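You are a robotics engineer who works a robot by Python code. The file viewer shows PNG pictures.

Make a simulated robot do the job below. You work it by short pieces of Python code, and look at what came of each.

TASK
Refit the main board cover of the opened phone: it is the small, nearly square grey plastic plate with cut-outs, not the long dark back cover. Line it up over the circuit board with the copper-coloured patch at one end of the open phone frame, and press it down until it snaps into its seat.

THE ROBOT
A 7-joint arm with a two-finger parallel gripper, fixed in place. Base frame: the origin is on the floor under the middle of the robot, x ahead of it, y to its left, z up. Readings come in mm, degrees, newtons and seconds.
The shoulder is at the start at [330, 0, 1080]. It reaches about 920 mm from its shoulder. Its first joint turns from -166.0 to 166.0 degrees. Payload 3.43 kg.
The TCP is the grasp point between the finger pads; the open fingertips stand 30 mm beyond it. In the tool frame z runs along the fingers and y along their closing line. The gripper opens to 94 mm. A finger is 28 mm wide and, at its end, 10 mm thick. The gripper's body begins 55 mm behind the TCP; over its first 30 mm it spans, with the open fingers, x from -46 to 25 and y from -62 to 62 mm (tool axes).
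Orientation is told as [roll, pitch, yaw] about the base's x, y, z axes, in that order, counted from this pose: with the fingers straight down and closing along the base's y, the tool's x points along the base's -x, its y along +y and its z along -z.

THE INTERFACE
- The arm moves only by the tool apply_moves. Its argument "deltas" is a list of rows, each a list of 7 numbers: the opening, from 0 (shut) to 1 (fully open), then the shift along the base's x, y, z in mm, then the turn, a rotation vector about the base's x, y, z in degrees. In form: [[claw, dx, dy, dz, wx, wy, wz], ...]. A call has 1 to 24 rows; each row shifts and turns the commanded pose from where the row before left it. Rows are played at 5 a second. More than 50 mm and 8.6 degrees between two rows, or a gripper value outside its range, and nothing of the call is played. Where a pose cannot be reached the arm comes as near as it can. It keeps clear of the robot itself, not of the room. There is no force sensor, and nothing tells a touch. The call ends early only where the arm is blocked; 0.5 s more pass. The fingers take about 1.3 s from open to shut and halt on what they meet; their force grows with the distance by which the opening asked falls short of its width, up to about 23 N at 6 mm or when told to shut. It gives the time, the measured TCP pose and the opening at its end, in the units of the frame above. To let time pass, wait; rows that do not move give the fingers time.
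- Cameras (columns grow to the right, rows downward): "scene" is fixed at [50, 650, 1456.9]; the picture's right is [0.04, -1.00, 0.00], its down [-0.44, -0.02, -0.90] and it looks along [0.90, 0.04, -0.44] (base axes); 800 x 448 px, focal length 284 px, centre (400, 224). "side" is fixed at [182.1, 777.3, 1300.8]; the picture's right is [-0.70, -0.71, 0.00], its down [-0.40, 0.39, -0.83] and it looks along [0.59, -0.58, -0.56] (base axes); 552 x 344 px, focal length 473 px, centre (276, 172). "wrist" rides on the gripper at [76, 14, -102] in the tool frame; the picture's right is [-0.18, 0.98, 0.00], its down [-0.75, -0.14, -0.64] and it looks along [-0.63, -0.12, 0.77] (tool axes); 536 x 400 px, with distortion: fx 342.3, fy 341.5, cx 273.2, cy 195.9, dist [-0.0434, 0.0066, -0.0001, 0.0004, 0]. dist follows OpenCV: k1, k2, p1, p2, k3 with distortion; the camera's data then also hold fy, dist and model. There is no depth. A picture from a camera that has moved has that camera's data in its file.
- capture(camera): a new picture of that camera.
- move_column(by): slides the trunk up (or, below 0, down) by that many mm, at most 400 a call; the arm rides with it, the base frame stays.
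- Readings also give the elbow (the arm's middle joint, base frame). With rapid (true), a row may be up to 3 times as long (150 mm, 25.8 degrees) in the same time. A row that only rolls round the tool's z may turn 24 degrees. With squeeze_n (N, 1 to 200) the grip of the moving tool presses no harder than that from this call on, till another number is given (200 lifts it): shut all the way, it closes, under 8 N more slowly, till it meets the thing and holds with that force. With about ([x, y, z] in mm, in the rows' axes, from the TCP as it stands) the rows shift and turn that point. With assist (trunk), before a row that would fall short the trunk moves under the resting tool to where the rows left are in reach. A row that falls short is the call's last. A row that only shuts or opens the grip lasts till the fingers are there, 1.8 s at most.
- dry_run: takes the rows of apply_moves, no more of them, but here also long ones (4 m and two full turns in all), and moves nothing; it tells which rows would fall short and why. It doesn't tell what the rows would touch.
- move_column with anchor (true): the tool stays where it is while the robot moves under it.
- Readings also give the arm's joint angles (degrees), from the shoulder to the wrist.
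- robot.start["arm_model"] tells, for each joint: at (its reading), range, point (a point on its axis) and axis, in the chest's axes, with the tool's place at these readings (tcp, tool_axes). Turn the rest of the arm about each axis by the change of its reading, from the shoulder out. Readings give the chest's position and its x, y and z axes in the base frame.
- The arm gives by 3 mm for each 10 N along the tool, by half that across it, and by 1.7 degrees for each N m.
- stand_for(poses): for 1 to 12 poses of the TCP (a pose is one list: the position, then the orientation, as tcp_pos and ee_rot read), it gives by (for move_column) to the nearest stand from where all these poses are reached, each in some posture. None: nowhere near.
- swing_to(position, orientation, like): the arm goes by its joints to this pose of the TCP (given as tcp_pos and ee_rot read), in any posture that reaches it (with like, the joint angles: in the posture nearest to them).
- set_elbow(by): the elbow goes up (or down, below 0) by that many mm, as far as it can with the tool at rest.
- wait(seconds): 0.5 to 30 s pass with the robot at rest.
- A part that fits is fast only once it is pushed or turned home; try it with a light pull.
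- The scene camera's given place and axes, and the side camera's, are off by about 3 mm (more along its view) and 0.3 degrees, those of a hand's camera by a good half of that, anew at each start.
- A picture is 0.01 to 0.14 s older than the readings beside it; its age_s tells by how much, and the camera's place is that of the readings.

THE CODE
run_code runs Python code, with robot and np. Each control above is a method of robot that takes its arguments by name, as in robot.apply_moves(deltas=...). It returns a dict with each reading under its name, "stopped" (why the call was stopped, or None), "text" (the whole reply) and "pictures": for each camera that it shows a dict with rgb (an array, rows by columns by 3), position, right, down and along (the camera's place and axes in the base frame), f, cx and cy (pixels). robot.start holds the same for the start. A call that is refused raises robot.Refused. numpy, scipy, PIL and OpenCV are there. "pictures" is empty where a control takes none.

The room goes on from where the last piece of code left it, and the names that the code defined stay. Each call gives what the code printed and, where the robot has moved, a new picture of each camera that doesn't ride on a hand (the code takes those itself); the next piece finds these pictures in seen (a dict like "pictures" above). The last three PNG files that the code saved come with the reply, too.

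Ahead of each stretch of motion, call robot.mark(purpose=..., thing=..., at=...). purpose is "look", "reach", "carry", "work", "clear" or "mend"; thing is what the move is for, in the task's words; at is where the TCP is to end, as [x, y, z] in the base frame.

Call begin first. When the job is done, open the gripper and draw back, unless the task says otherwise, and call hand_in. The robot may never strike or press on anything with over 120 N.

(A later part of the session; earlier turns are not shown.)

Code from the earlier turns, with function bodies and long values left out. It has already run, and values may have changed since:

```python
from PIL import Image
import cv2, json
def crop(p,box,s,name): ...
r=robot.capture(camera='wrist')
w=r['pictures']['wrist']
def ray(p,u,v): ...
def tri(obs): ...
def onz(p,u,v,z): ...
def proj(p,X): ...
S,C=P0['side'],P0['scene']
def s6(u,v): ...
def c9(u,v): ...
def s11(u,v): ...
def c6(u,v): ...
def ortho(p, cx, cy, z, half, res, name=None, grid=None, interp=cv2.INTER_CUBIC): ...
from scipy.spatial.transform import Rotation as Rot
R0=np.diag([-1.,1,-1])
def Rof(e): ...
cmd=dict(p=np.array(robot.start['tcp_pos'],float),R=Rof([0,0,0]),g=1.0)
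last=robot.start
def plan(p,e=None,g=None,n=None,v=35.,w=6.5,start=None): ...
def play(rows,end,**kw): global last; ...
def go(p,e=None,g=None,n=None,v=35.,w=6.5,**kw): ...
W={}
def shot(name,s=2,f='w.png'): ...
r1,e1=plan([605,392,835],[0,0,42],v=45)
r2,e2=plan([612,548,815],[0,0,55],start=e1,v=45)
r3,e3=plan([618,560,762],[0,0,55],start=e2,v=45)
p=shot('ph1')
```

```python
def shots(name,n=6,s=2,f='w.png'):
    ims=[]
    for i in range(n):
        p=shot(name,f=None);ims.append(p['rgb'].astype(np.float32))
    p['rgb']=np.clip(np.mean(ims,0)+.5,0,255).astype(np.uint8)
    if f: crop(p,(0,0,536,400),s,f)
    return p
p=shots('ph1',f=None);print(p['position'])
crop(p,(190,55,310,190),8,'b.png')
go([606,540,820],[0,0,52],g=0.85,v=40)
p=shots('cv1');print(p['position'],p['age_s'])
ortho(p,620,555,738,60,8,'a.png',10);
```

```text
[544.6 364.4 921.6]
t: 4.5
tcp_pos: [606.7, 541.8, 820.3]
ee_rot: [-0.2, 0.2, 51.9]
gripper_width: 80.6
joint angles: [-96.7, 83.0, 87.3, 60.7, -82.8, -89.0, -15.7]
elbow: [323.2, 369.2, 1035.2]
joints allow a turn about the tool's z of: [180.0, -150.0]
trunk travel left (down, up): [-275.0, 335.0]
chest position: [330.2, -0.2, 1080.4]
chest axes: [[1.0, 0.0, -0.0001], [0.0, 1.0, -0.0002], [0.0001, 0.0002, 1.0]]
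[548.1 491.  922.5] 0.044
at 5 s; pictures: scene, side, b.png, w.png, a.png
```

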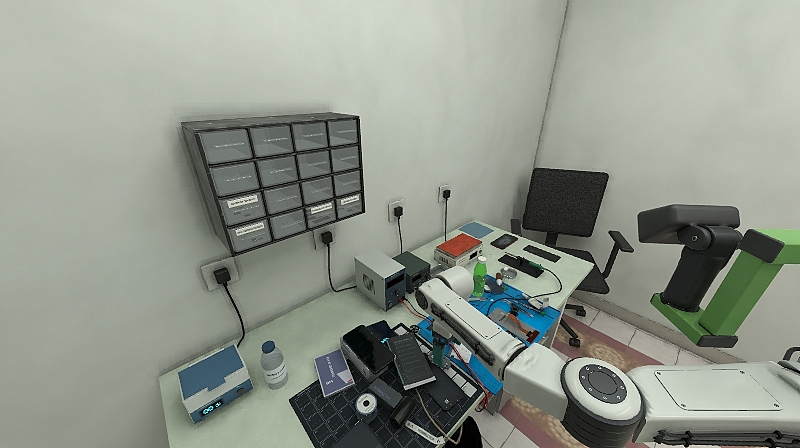

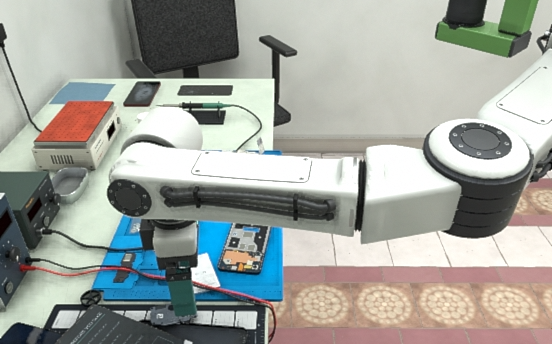

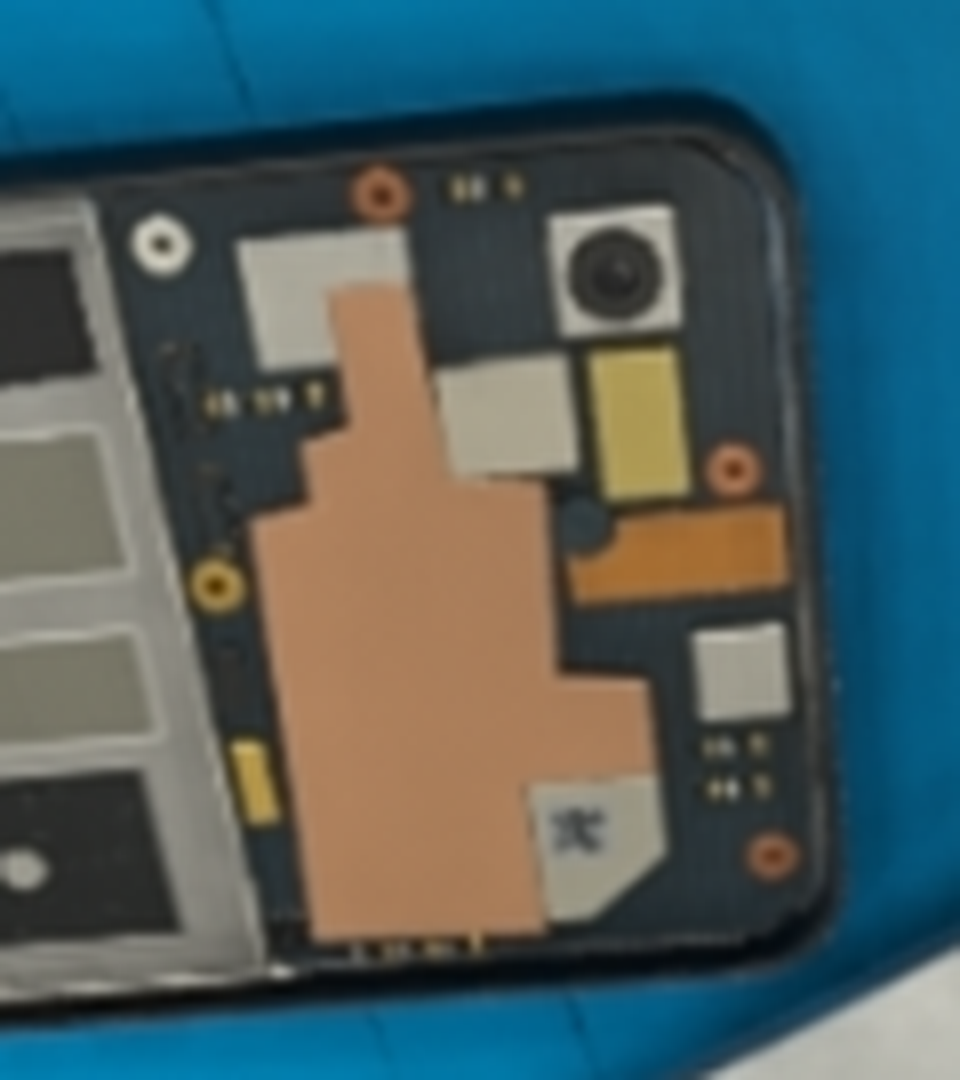

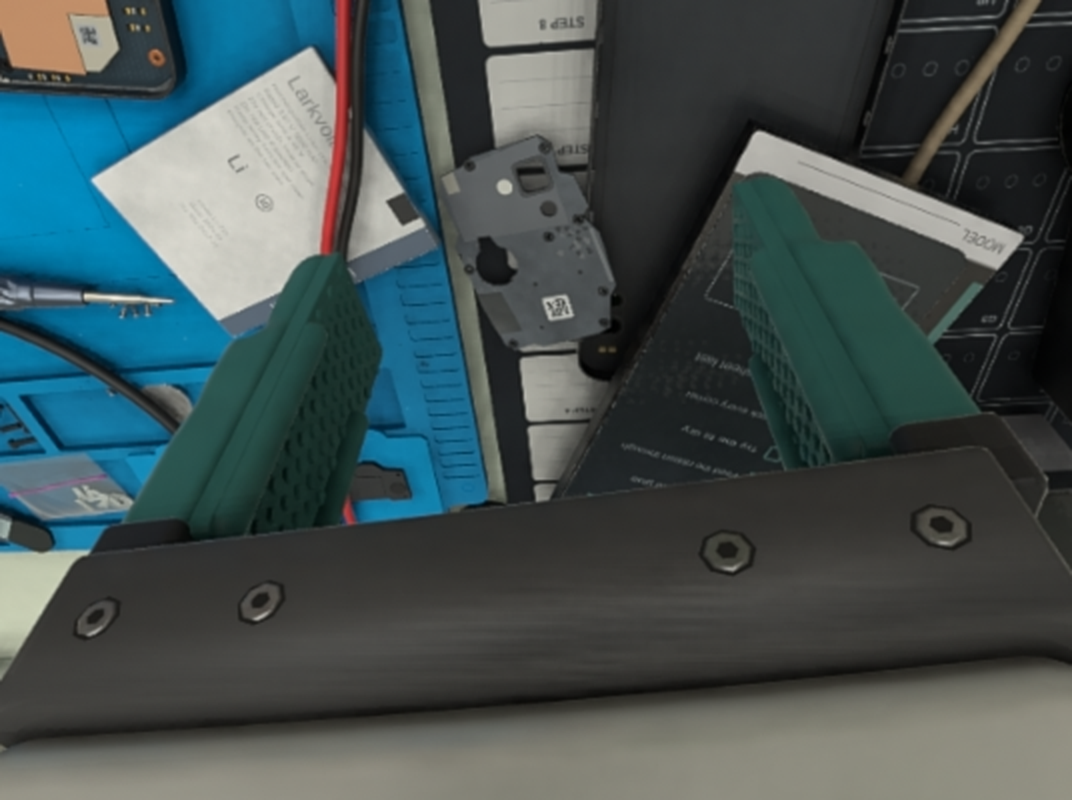

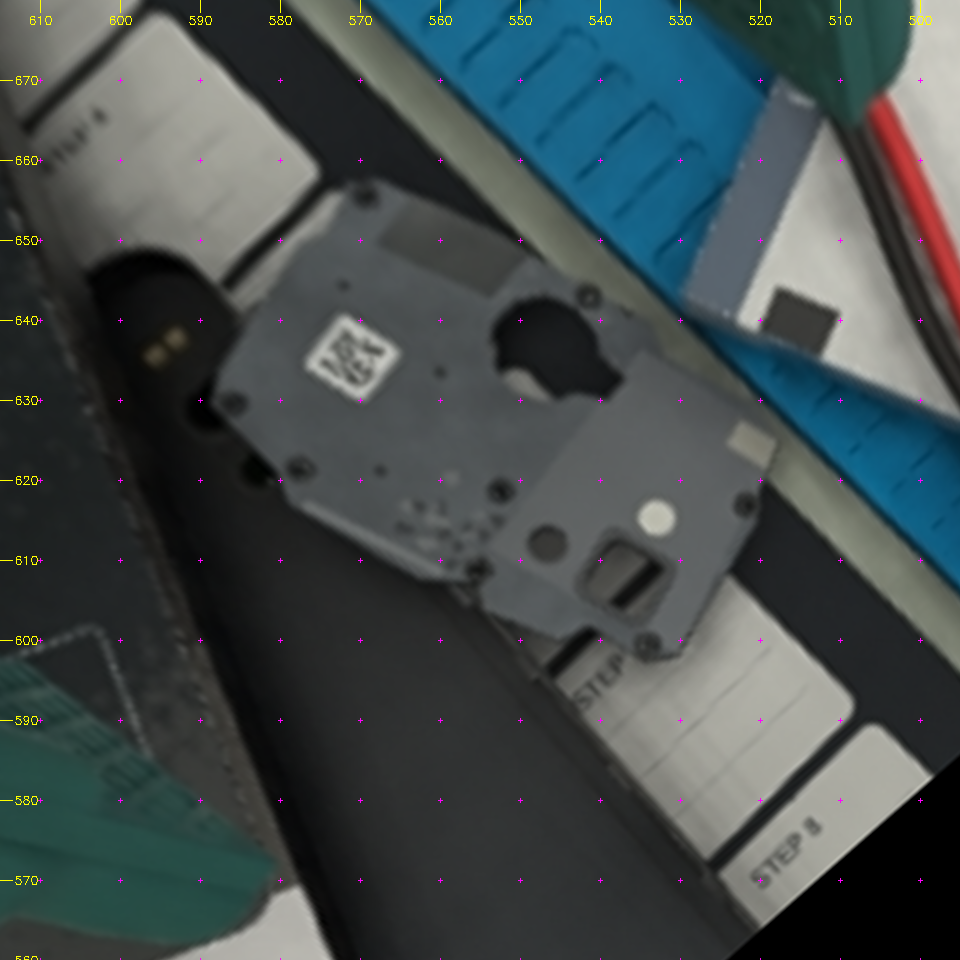

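```python
A,B=W['ph1'],W['cv1']
def enh(p,box,s,name,gam=0.7):
    im=Image.fromarray((255*(p['rgb']/255.)**gam).astype(np.uint8)).crop(box)
    im.resize((int(im.width*s),int(im.height*s)),Image.BICUBIC).save(name)
enh(B,(205,55,335,195),8,'a.png')
def both(pa,pb,cx,cy,z,half,res,name,grid=None):
    a=ortho(pa,cx,cy,z,half,res,None,grid);b=ortho(pb,cx,cy,z,half,res,None,grid)
    Image.fromarray(np.hstack([a,b])).save(name)
both(A,B,620,480,733,100,4,'b.png',20)
```

```text
at 5 s; pictures: a.png, b.png
```

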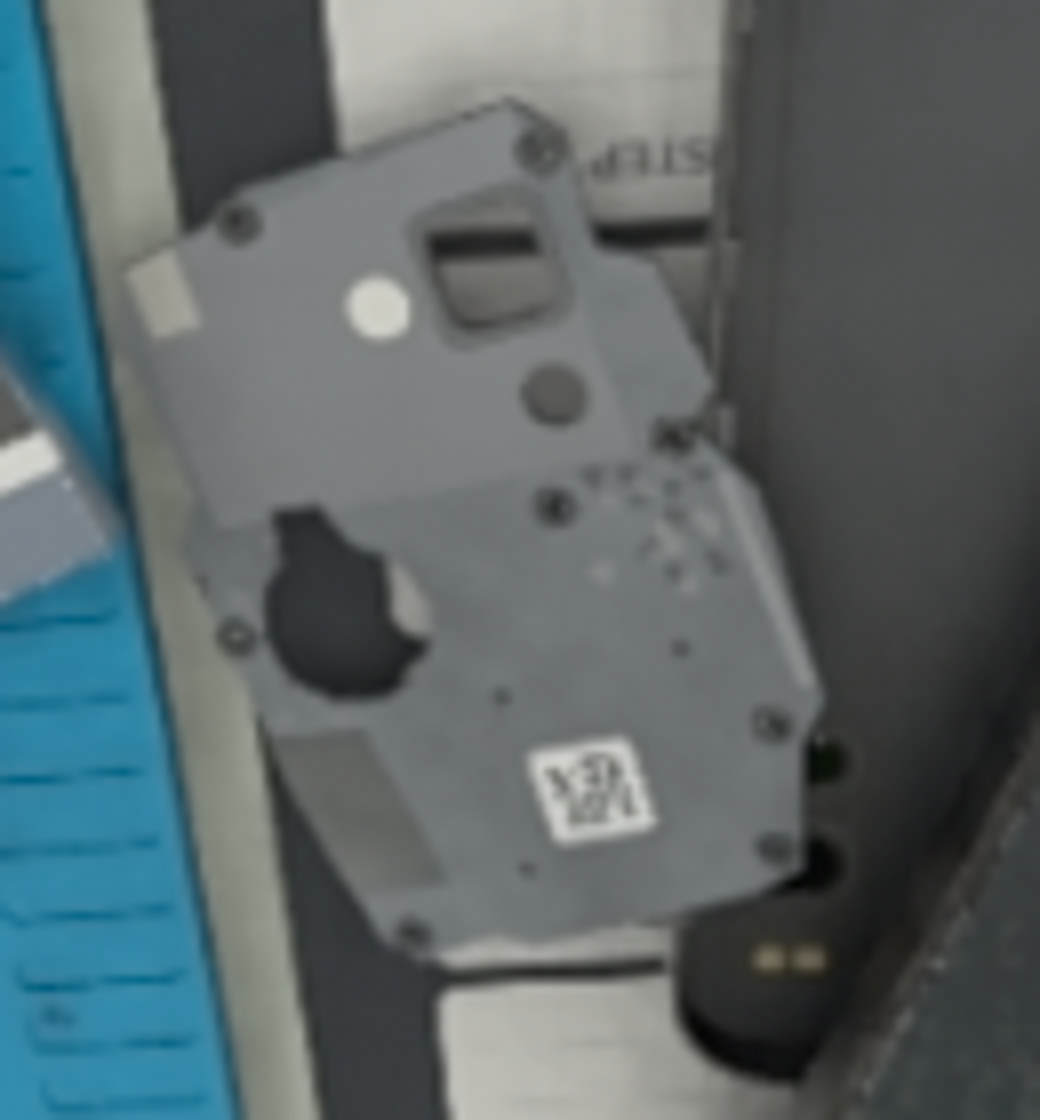

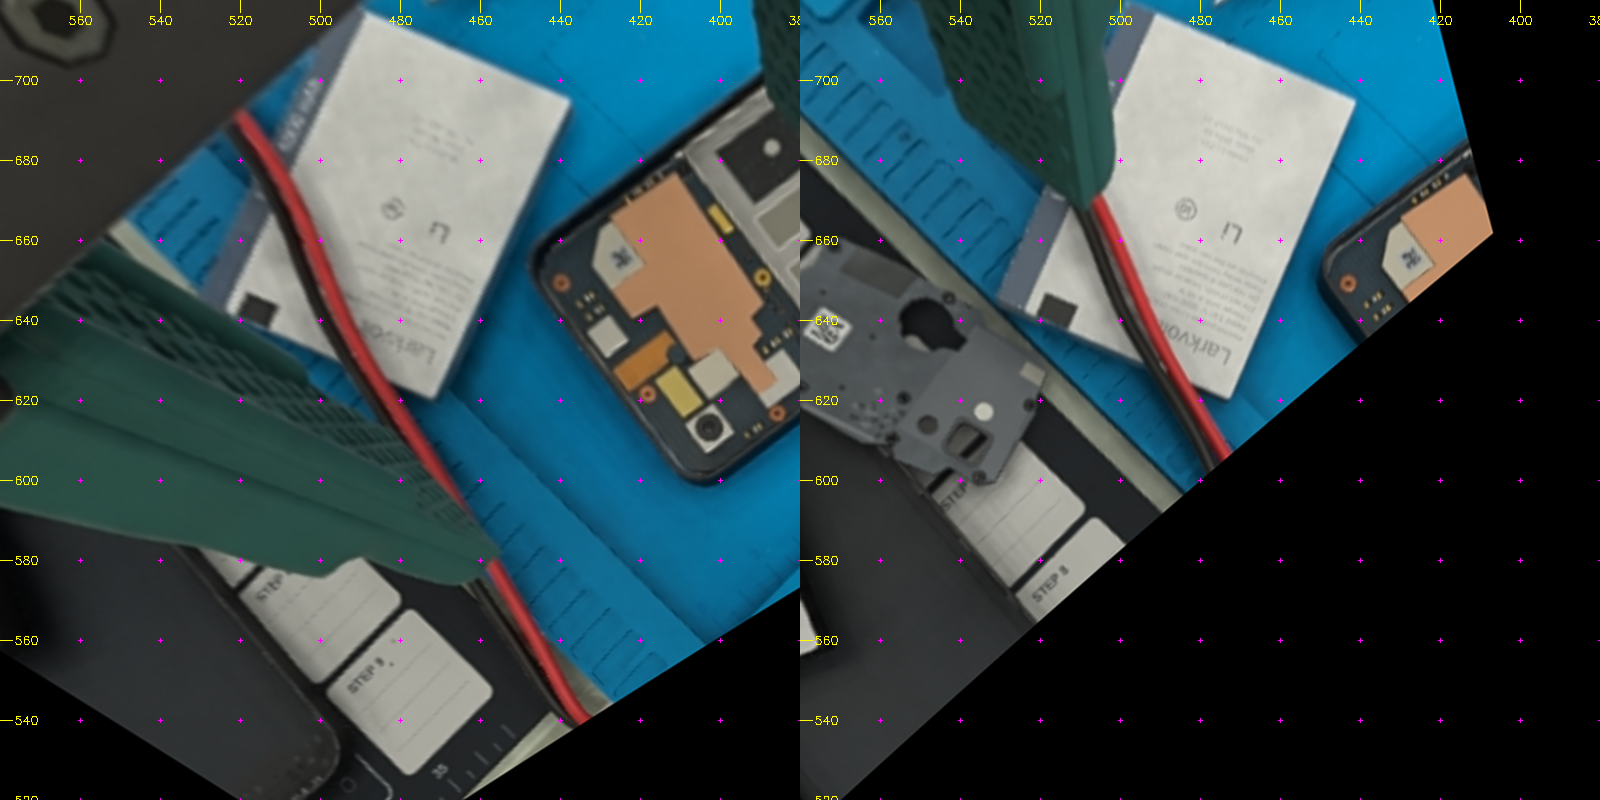

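```python
def opt2w(cx,cy,z,half,res,c,r): return np.array([cx+half-(r+.5)/res,cy+half-(c+.5)/res,z])
def match(pa,pb,X,half=8,res=4,srch=6,blur_a=0,blur_b=0):
    cx,cy,z=X
    a=ortho(pa,cx,cy,z,half+srch,res).astype(np.float32);b=ortho(pb,cx,cy,z,half+srch,res).astype(np.float32)
    if blur_a: a=cv2.GaussianBlur(a,(0,0),blur_a*res)
    if blur_b: b=cv2.GaussianBlur(b,(0,0),blur_b*res)
    m=int(srch*res);t=a[m:-m,m:-m]
    cc=cv2.matchTemplate(b,t,cv2.TM_CCOEFF_NORMED)
    r,c=np.unravel_index(np.argmax(cc),cc.shape);sc=cc[r,c]
    dr=dc=0
    if 0<r<cc.shape[0]-1: dr=.5*(cc[r-1,c]-cc[r+1,c])/(cc[r-1,c]-2*cc[r,c]+cc[r+1,c])
    if 0<c<cc.shape[1]-1: dc=.5*(cc[r,c-1]-cc[r,c+1])/(cc[r,c-1]-2*cc[r,c]+cc[r,c+1])
    Xb=np.array([cx-(r+dr-m)/res,cy-(c+dc-m)/res,z])
    return proj(pa,np.array(X,float))[0],proj(pb,Xb)[0],float(sc)
pts={'screw':([649,439.5,733],3),'qrph':([655,425,733],5),'Li':([662,470,735],5),'recyc':([668,482,735],4),'batcorner':([695,438,735],4),'batc2':([621,472,735],4),'batblack':([642,515,735],4),'step8':([572,516,728],5),'tile':([580,488,728],3),'mattick':([608,492,729],3)}
for n,(X,h) in pts.items():
    ua,ub,sc=match(A,B,X,h,srch=7)
    print(n,*tri([(A,*ua),(B,*ub)]),round(sc,2))
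```

```text
screw [651.7  441.51 727.91] [0.10905381755859954, 0.10905381755855802] 0.93
qrph [657.31 426.28 729.  ] [0.035415452273218725, 0.035415452273221175] 0.95
Li [664.83 472.61 730.37] [0.08215335464693226, 0.08215335464708654] 0.91
recyc [670.96 484.91 730.34] [0.11182560544629214, 0.11182560544638409] 0.9
batcorner [701.07 441.01 727.31] [0.1128400911101786, 0.11284009111010923] 0.99
batc2 [622.54 474.1  731.39] [0.04734138796252116, 0.04734138796246129] 0.98
batblack [643.2  516.93 732.6 ] [0.05364839002451331, 0.053648390024433876] 0.98
step8 [575.17 524.76 717.05] [1.6008465662581302, 1.600846566258129] 0.66
tile [585.46 495.09 717.76] [3.5302716034833157, 3.530271603483258] 0.02
mattick [608.18 490.18 732.09] [1.1313326728242175, 1.1313326728241195] 0.47
at 5 s; pictures: none, as the robot has not moved
```

```python
w['tcp']=np.array(robot.start['tcp_pos']);w['rot']=np.array(robot.start['ee_rot']);W['start']=w
for n,p in W.items():
    R=Rof(p['rot']).as_matrix()@R0
    Rc=np.stack([p['right'],p['down'],p['along']],1)
    print(n,p['tcp'],p['rot'],R.T@(p['position']-p['tcp']))
    print((R.T@Rc).T.round(4).tolist())
print(last.keys())
for i in range(3):
    q=robot.capture(camera='wrist')['pictures']['wrist'];print(q['position'].tolist(),q['right'].tolist())
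```

```text
ph1 [610.3 406.  818.5] [ 0.2 -0.2 42.3] [  76.23   13.81 -103.32]
[[-0.1839, 0.9829, 0.0017], [-0.7546, -0.1401, -0.641], [-0.6298, -0.1192, 0.7675]]
cv1 [606.7 541.8 820.3] [-0.2  0.2 51.9] [  76.49   14.41 -101.98]
[[-0.1834, 0.983, 0.0006], [-0.7541, -0.1404, -0.6416], [-0.6306, -0.1183, 0.767]]
start [524.4 149.4 958.2] [0.1 0.1 0.1] [  77.25   15.01 -101.74]
[[-0.1838, 0.983, 0.0018], [-0.7533, -0.1396, -0.6427], [-0.6314, -0.1194, 0.7662]]
dict_keys(['stopped', 'text', 't', 'tcp_pos', 'ee_rot', 'gripper_width', 'joint angles', 'elbow', "joints allow a turn about the tool's z of", 'trunk travel left (down, up)', 'chest position', 'chest axes', 'pictures'])
[548.1, 491.0, 922.5] [-0.6604, 0.7509, -0.0047]
[548.1, 491.0, 922.5] [-0.6604, 0.7509, -0.0047]
[548.1, 491.0, 922.5] [-0.6604, 0.7509, -0.0047]
at 5 s; pictures: none, as the robot has not moved
```

```python
both(A,B,600,500,720,60,6,'a.png',10)
both(S,B,640,520,725,90,4,'b.png',20)
enh(A,(380,0,536,180),6,'c.png')
```

```text
at 5 s; pictures: a.png, b.png, c.png
```

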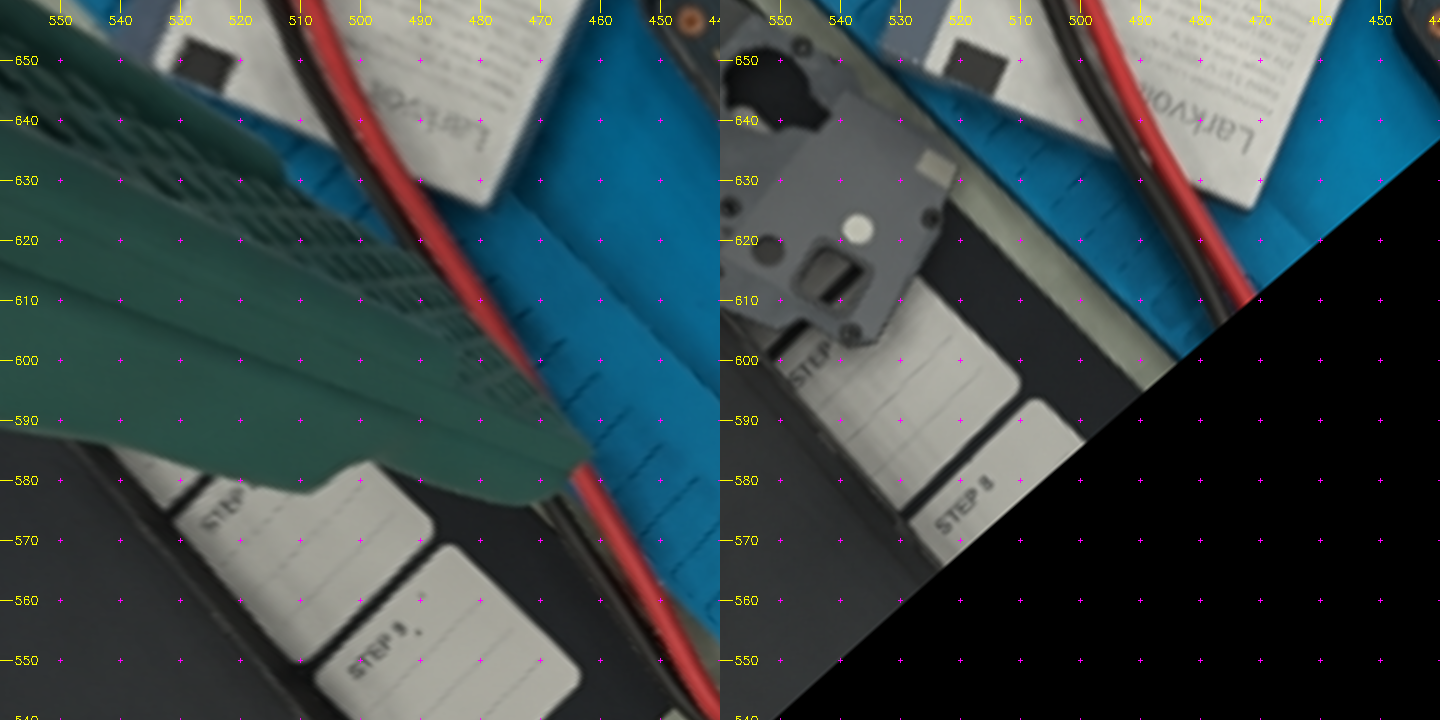

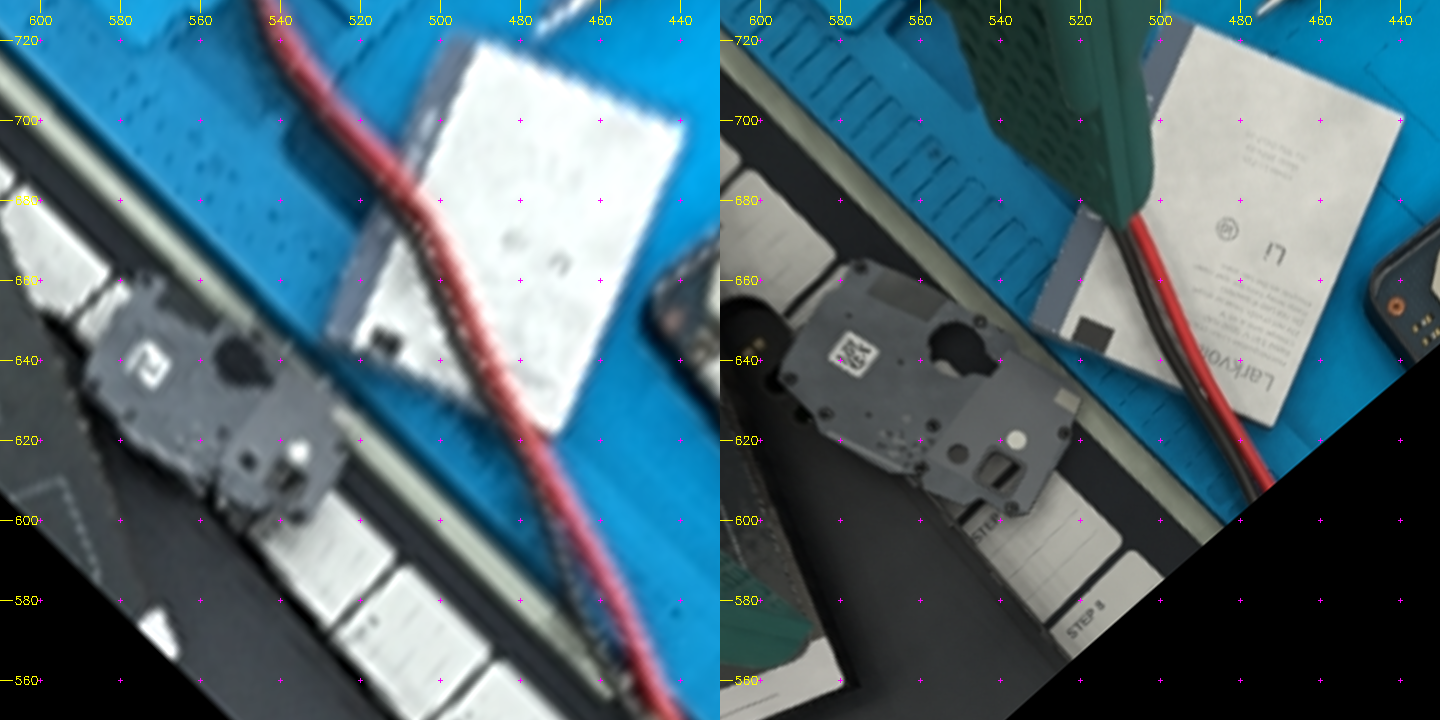

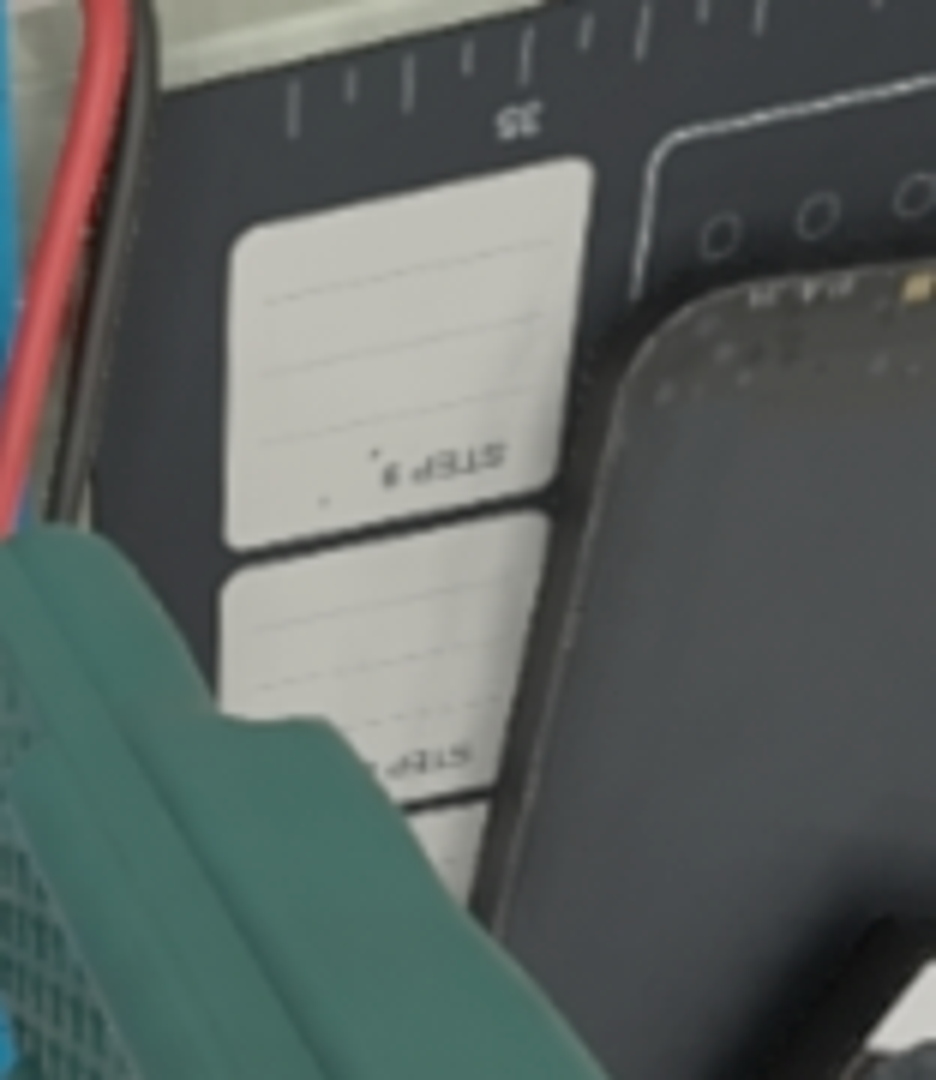

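```python
from scipy.optimize import least_squares
V=dict(A=A,B=B,S=S,C=C)
tracks={}
def track(n,ref,X,h,others,srch=5,thr=.75):
    t={ref:proj(V[ref],np.array(X,float))[0]};s=''
    for k in others:
        bl=.7 if k=='S' else 1.2 if k=='C' else 0
        Xo=X
        ua,ub,sc=match(V[ref],V[k],X,h if k not in 'SC' else max(h,6),srch=srch if k not in 'SC' else 14,blur_a=bl)
        s+=' %s %.2f'%(k,sc)
        if sc>thr:t[k]=ub
    tracks[n]=t;print(n,s)
track('screw','A',[651.7,441.5,728],3,'B')
track('qrph','A',[657.3,426.3,729],5,'BSC')
track('Li','B',[664.8,472.6,730.4],5,'AS')
track('recyc','B',[671,484.9,730.3],4,'AS')
track('batc','B',[699,441,727.3],4,'ASC')
track('batc2','B',[622.5,474,731.4],4,'A')
track('batblack','B',[643.2,516.9,732.6],4,'ASC')
track('step8','A',[572,526,723],4,'B')
track('t89','A',[567,486,723],4,'SC')
track('t9','A',[547,464,723],4,'SC')
track('t9b','A',[526,486,723],4,'SC')
track('t78','B',[592,508,723],4,'SC')
track('t45','B',[663,582,723],4,'SC')
track('dot1','A',[684.5,388,727],5,'SC')
track('cam','A',[615,403,729],5,'SC')
track('org','A',[632,420,729],5,'SC')
track('qr','B',[638,574,731],5,'SC')
track('flash','B',[618,535,730],4,'SC')
track('oval','B',[640,547,729],7,'SC')
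track('boxc','B',[556,570,752],5,'SC')
def adj(p,d):
    q=dict(p);R=Rot.from_rotvec(np.radians(d[3:])).as_matrix()
    q['position']=np.array(p['position'])+d[:3]
    for k in('right','down','along'):q[k]=R@np.array(p[k])
    return q
def bundle(V,tracks,flat=[],verbose=True):
    ks=list(V);names=[n for n in tracks if len(tracks[n])>1]
    X0=np.array([tri([(V[k],*uv) for k,uv in tracks[n].items()])[0] for n in names])
    def cams(x):
        he=x[:6];out={}
        for i,k in enumerate(ks):
            d=x[6+6*i:12+6*i].copy()
            if k not in('S','C'):
                Rt=Rof(V[k]['rot']).as_matrix()@R0
                d=d+np.r_[Rt@he[:3],Rt@he[3:]]
            out[k]=adj(V[k],d)
        return out
    def f(x):
        cs=cams(x);X=x[6+6*len(ks):].reshape(-1,3);r=[x[:3]/1.2,x[3:6]/.15]
        for i,k in enumerate(ks):
            d=x[6+6*i:12+6*i]
            r+= [d[:3]/3,d[3:]/.3] if k in('S','C') else [d[:3]/.45,d[3:]/.06]
        for j,n in enumerate(names):
            for k,uv in tracks[n].items(): r.append((proj(cs[k],X[j])[0]-uv)/.25)
        for g in flat:
            z=np.array([X[names.index(n),2] for n in g if n in names]);r.append((z-z.mean())/.1)
        return np.concatenate(r)
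    x0=np.r_[np.zeros(6+6*len(ks)),X0.ravel()]
    s=least_squares(f,x0,loss='soft_l1',f_scale=1.5);x=s.x;cs=cams(x);X=x[6+6*len(ks):].reshape(-1,3)
    if verbose:
        print('he',x[:6]);
        for i,k in enumerate(ks):print(k,x[6+6*i:12+6*i])
        for j,n in enumerate(names):print(n,X[j],{k:round(float(np.linalg.norm(proj(cs[k],X[j])[0]-uv)),2) for k,uv in tracks[n].items()})
    return cs,dict(zip(names,X)),x[:6]
cs,X,he=bundle(V,tracks,[['step8','t89','t9','t9b','t78','t45']])
```

```text
screw  B 0.94
qrph  B 0.95 S 0.91 C 0.74
Li  A 0.92 S 0.96
recyc  A 0.90 S 0.97
batc  A 0.98 S 0.98 C 0.93
batc2  A 0.98
batblack  A 0.98 S 0.96 C 0.94
step8  B 0.97
t89  S 0.98 C 0.93
t9  S 0.99 C 0.97
t9b  S 0.99 C 0.97
t78  S 0.99 C 0.94
t45  S 0.91 C 0.90
dot1  S 0.95 C 0.88
cam  S 0.89 C 0.82
org  S 0.94 C 0.80
qr  S 0.84 C 0.71
flash  S 0.98 C 0.73
oval  S 0.89 C 0.87
boxc  S 0.63 C 0.97
he [-0.08  0.22  0.24  0.04  0.09  0.05]
A [-0.03 -0.    0.01 -0.    0.02 -0.  ]
B [ 0.01  0.03 -0.04 -0.01 -0.01 -0.01]
S [ 0.95  0.48  2.86 -0.03  0.    0.03]
C [-0.11 -2.12 -0.93 -0.23  0.25  0.12]
screw [651.36 441.27 727.58] {'A': 0.08, 'B': 0.07}
qrph [657.02 426.05 728.61] {'A': 0.04, 'B': 0.09, 'S': 0.26}
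Li [664.82 472.34 729.82] {'B': 0.06, 'A': 0.03, 'S': 0.13}
recyc [670.95 484.65 729.86] {'B': 0.05, 'A': 0.06, 'S': 0.05}
batc [698.68 440.68 727.28] {'B': 0.17, 'A': 0.07, 'S': 0.36, 'C': 0.2}
batc2 [622.29 473.8  731.  ] {'B': 0.14, 'A': 0.18}
batblack [643.19 516.76 731.94] {'B': 0.09, 'A': 0.08, 'S': 0.22, 'C': 0.11}
step8 [571.71 525.3  723.15] {'A': 0.05, 'B': 0.03}
t89 [566.76 485.55 723.14] {'A': 0.09, 'S': 0.18, 'C': 0.08}
t9 [546.74 463.59 723.15] {'A': 0.07, 'S': 0.25, 'C': 0.11}
t9b [525.82 485.62 723.12] {'A': 0.07, 'S': 0.31, 'C': 0.06}
t78 [591.77 507.78 723.15] {'B': 0.04, 'S': 0.19, 'C': 0.13}
t45 [662.6  581.38 723.17] {'B': 0.11, 'S': 0.23, 'C': 0.17}
dot1 [684.24 387.76 726.53] {'A': 0.01, 'S': 0.06, 'C': 0.18}
cam [614.6  402.77 728.99] {'A': 0.01, 'S': 0.07, 'C': 0.07}
org [631.77 419.83 728.61] {'A': 0.07, 'S': 0.19, 'C': 0.04}
qr [638.17 574.01 729.96] {'B': 0.05, 'S': 0.12}
flash [618.88 535.42 726.84] {'B': 0.02, 'S': 0.04}
oval [641.65 547.84 724.83] {'B': 0.04, 'S': 0.07, 'C': 0.14}
boxc [556.37 574.29 742.05] {'B': 0.01, 'C': 0.06}
at 5 s; pictures: none, as the robot has not moved
```

```python
from scipy.ndimage import map_coordinates, gaussian_filter
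Ac,Bc,Sc,Cc=cs['A'],cs['B'],cs['S'],cs['C']
def b8(u,v): return np.array([205+u/8-.5,55+v/8-.5])
outl=np.array([b8(*q) for q in [(128,265),(190,232),(235,190),(510,98),(565,140),(598,248),(655,262),(712,390),(700,430),(760,490),(822,690),(805,725),(805,870),(680,912),(440,962),(390,945),(260,730),(215,620),(185,555),(190,490)]])
mask=np.zeros((400,536),np.uint8);cv2.fillPoly(mask,[np.round(outl).astype(np.int32)],1)
for q,rr in [((345,610),15),((490,265),13)]:
    cv2.circle(mask,tuple(np.round(b8(*q)).astype(int).tolist()),rr-3,0,-1)
def gray(p):return p['rgb'].astype(float).mean(2)
def rays(p,uv):
    K=np.array([[p['f'],0,p['cx']],[0,p['fy'],p['cy']],[0,0,1]])
    xy=cv2.undistortPoints(np.array(uv,float).reshape(-1,1,2),K,np.array(p['dist']))[:,0]
    return xy[:,:1]*p['right']+xy[:,1:]*p['down']+p['along']
def onplane(p,uv,pl,c):
    D=rays(p,uv);o=p['position'];n=np.array([-pl[1],-pl[2],1.]);P=np.array([c[0],c[1],pl[0]])
    return o+D*((P-o)@n/(D@n))[:,None]
for er in(3,5,7):
  m=cv2.erode(mask,np.ones((er,er),np.uint8));vv,uu=np.nonzero(m);uv=np.stack([uu,vv],1)
  gb=gaussian_filter(gray(B),1.5)[vv,uu];gs=gray(S)
  def f(x):
    q=proj(Sc,onplane(Bc,uv,x[:3],(630,555)));return map_coordinates(gs,[q[:,1],q[:,0]],order=3)-(x[3]*gb+x[4])
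  s=least_squares(f,[728,0,.1,1.3,0],loss='soft_l1',f_scale=6);print(er,s.x.round(3).tolist(),np.std(s.fun))
pl=s.x[:3]
O=onplane(Bc,outl,pl,(630,555));print(O)
both(Sc,Bc,630,555,728,50,8,'a.png',10)
```

```text
3 [728.142, -0.108, 0.124, 1.41, -0.457] 13.025281205376205
5 [728.16, -0.125, 0.136, 1.399, 0.542] 12.750098807555801
7 [728.117, -0.131, 0.14, 1.369, 3.272] 12.82593336612416
[[630.16 519.58 723.14]
 [624.65 521.41 724.12]
 [619.64 521.89 724.84]
 [600.2  531.8  728.78]
 [599.68 536.5  729.51]
 [603.9  543.4  729.92]
 [601.73 546.97 730.71]
 [605.95 556.56 731.49]
 [608.92 558.15 731.33]
 [609.21 564.59 732.19]
 [618.1  579.93 733.17]
 [621.38 581.3  732.93]
 [631.33 591.12 733.  ]
 [642.33 587.25 731.01]
 [662.28 577.11 726.97]
 [664.26 572.99 726.13]
 [655.32 551.52 724.3 ]
 [649.72 542.54 723.78]
 [646.75 537.24 723.43]
 [641.77 534.07 723.64]]
at 5 s; pictures: a.png
```

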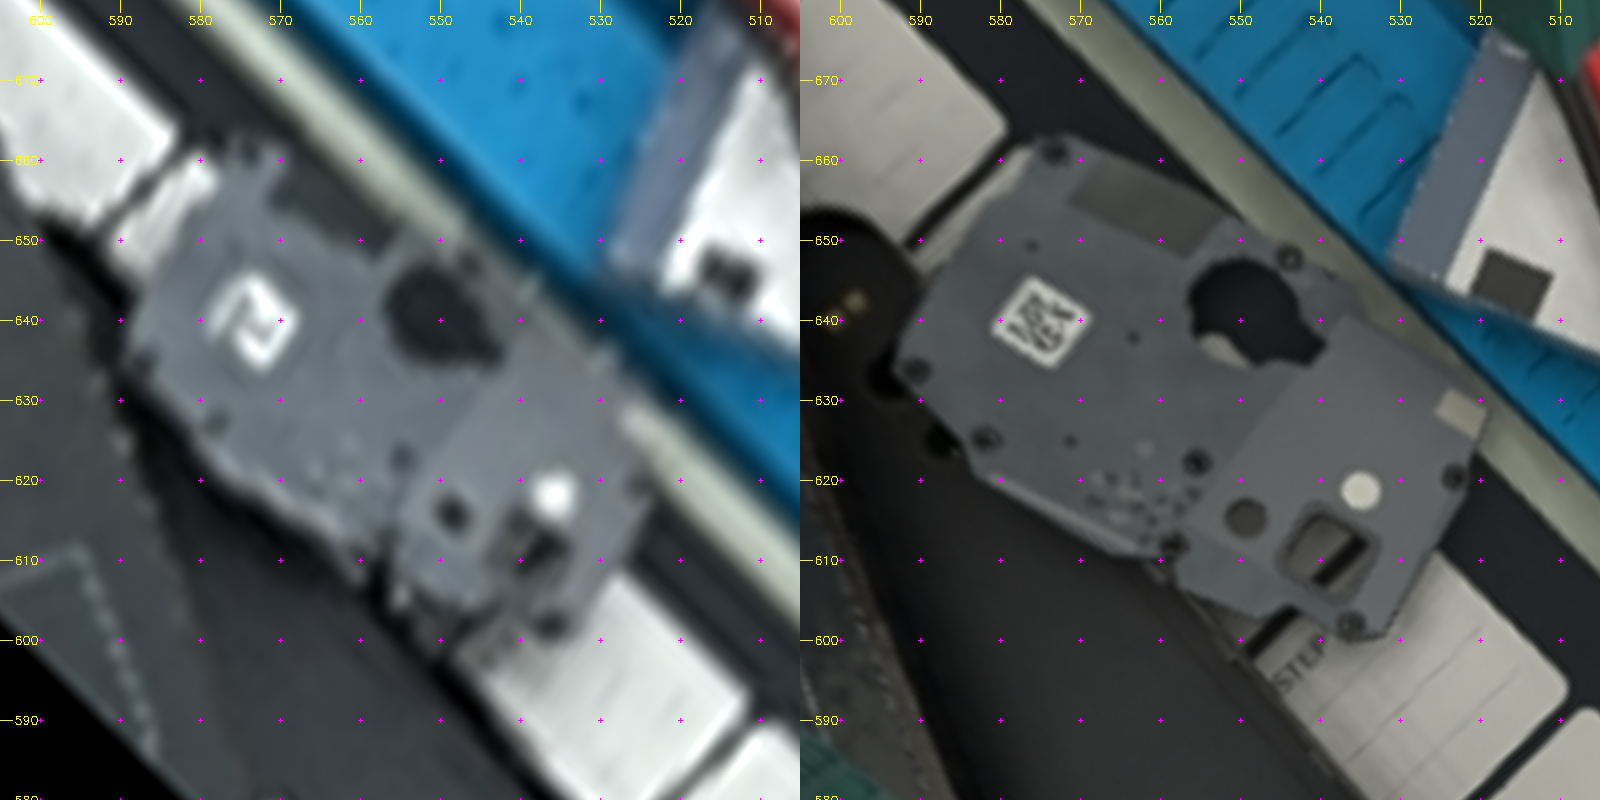

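```python
Rc_t=np.array([[-0.1837,0.983,0.0014],[-0.754,-0.14,-0.6418],[-0.6306,-0.119,0.7669]])
TC=dict(position=np.array([76.5,14.3,-102.2]),right=Rc_t[0],down=Rc_t[1],along=Rc_t[2],f=w['f'],fy=w['fy'],cx=w['cx'],cy=w['cy'],dist=w['dist'])
def planeview(p,O,a,b,ra,rb,res,grid=5,gam=1):
    # rows along b (down), cols along a
    aa=np.arange(ra[0],ra[1],1/res);bb=np.arange(rb[0],rb[1],1/res)
    Aa,Bb=np.meshgrid(aa,bb);X=np.array(O,float)+Aa[...,None]*np.array(a,float)+Bb[...,None]*np.array(b,float)
    uv=proj(p,X.reshape(-1,3)).reshape(*Aa.shape,2).astype(np.float32)
    im=cv2.remap(p['rgb'],uv[...,0],uv[...,1],cv2.INTER_CUBIC)
    im=(255*(im/255.)**gam).astype(np.uint8)
    if grid:
      for x in np.arange(np.ceil(ra[0]/grid)*grid,ra[1],grid):
        c=int(round((x-ra[0])*res));
        if x%(2*grid)==0:cv2.putText(im,'%d'%x,(c-8,12),0,.4,(255,255,0),1)
        for y in np.arange(np.ceil(rb[0]/grid)*grid,rb[1],grid):
            r_=int(round((y-rb[0])*res));cv2.drawMarker(im,(c,r_),(255,0,255),cv2.MARKER_CROSS,3,1)
            if y%(2*grid)==0:cv2.putText(im,'%d'%y,(2,r_+4),0,.4,(255,255,0),1)
    return im
T0=dict(TC,rgb=w['rgb'])
ims=[planeview(T0,[0,s*47,0],[1,0,0],[0,0,1],(-30,40),(-40,45),9,gam=.6) for s in(-1,1)]
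Image.fromarray(np.hstack(ims)).save('a.png')
T1=dict(TC,rgb=B['rgb'])
Image.fromarray(planeview(T1,[12,0,0],[0,1,0],[0,0,1],(-80,80),(-40,45),7,gam=.6)).save('b.png')
```

```text
at 5 s; pictures: a.png, b.png
```

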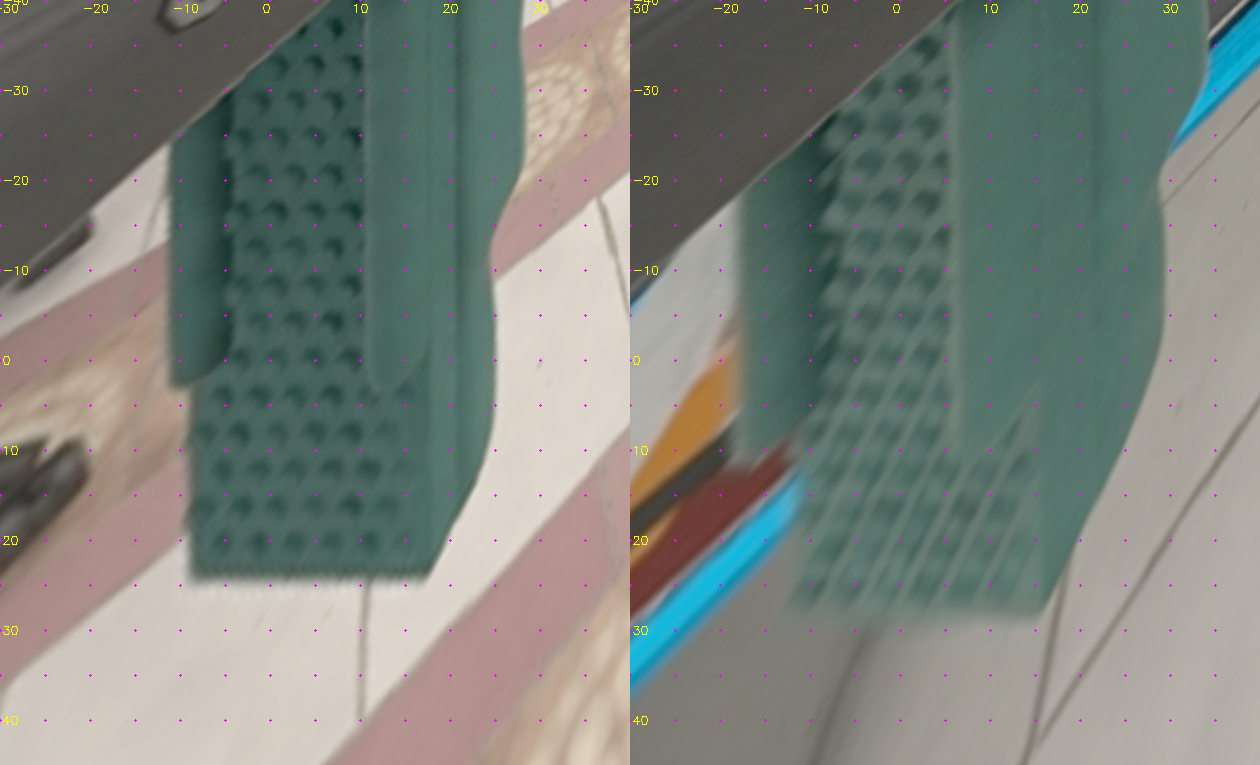

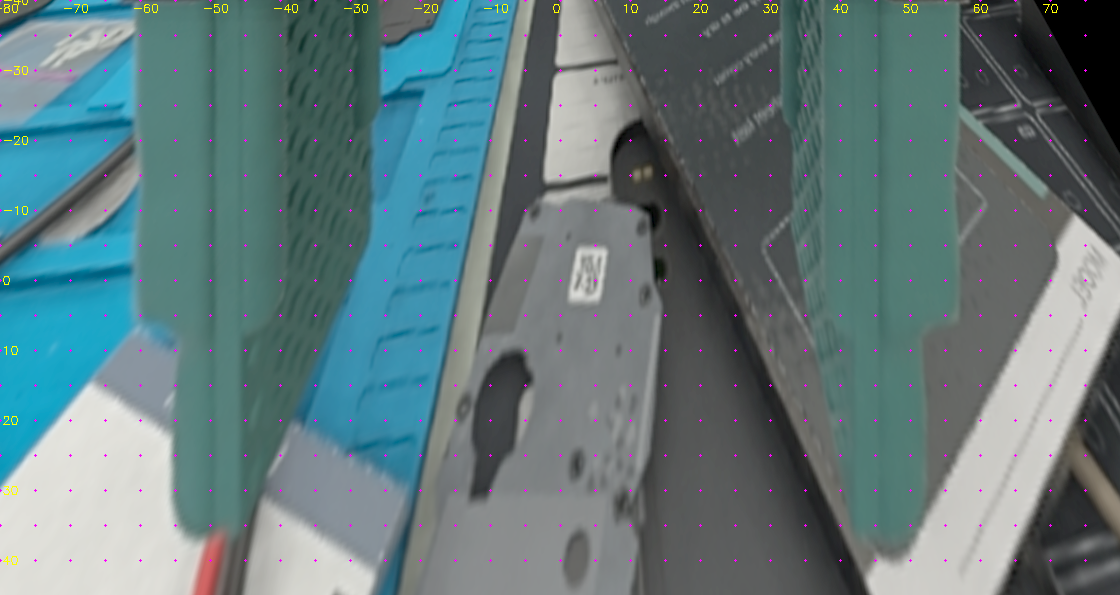

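```python
def Rtool(yaw,pitch=0,roll=0): return Rof([roll,pitch,yaw])
def tcp_from_tip(tip,R): return np.array(tip,float)-30*(R.as_matrix()@R0)[:,2]
Rg=Rtool(-33,8)
print((Rg.as_matrix()@R0).T)
tgt=tcp_from_tip([633,554,750],Rg);print(tgt)
rows,end=plan(tgt,Rg,g=0.82,w=8.3)
print(len(rows),robot.dry_run(deltas=rows)['text'])
robot.mark(purpose='reach',thing='main board cover',at=[635,553,757])
play(rows,end)
D=shots('cv2')
enh(D,(170,60,400,260),5,'a.png')
```

```text
[[-0.83  0.54  0.14]
 [ 0.54  0.84  0.  ]
 [-0.12  0.08 -0.99]]
[636.5  551.73 779.71]
16 every row is in reach
t: 8.1
tcp_pos: [637.1, 552.9, 779.1]
ee_rot: [0.0, 8.2, -33.0]
gripper_width: 77.1
joint angles: [-87.5, 83.5, 94.5, 50.8, -80.2, -85.2, 68.4]
elbow: [384.0, 367.3, 1037.4]
joints allow a turn about the tool's z of: [10.0, -240.0]
trunk travel left (down, up): [-275.0, 335.0]
chest position: [330.6, 0.4, 1080.4]
chest axes: [[1.0, 0.0, -0.0001], [0.0, 1.0, -0.0002], [0.0001, 0.0002, 1.0]]
at 8 s; pictures: scene, side, w.png, a.png
```

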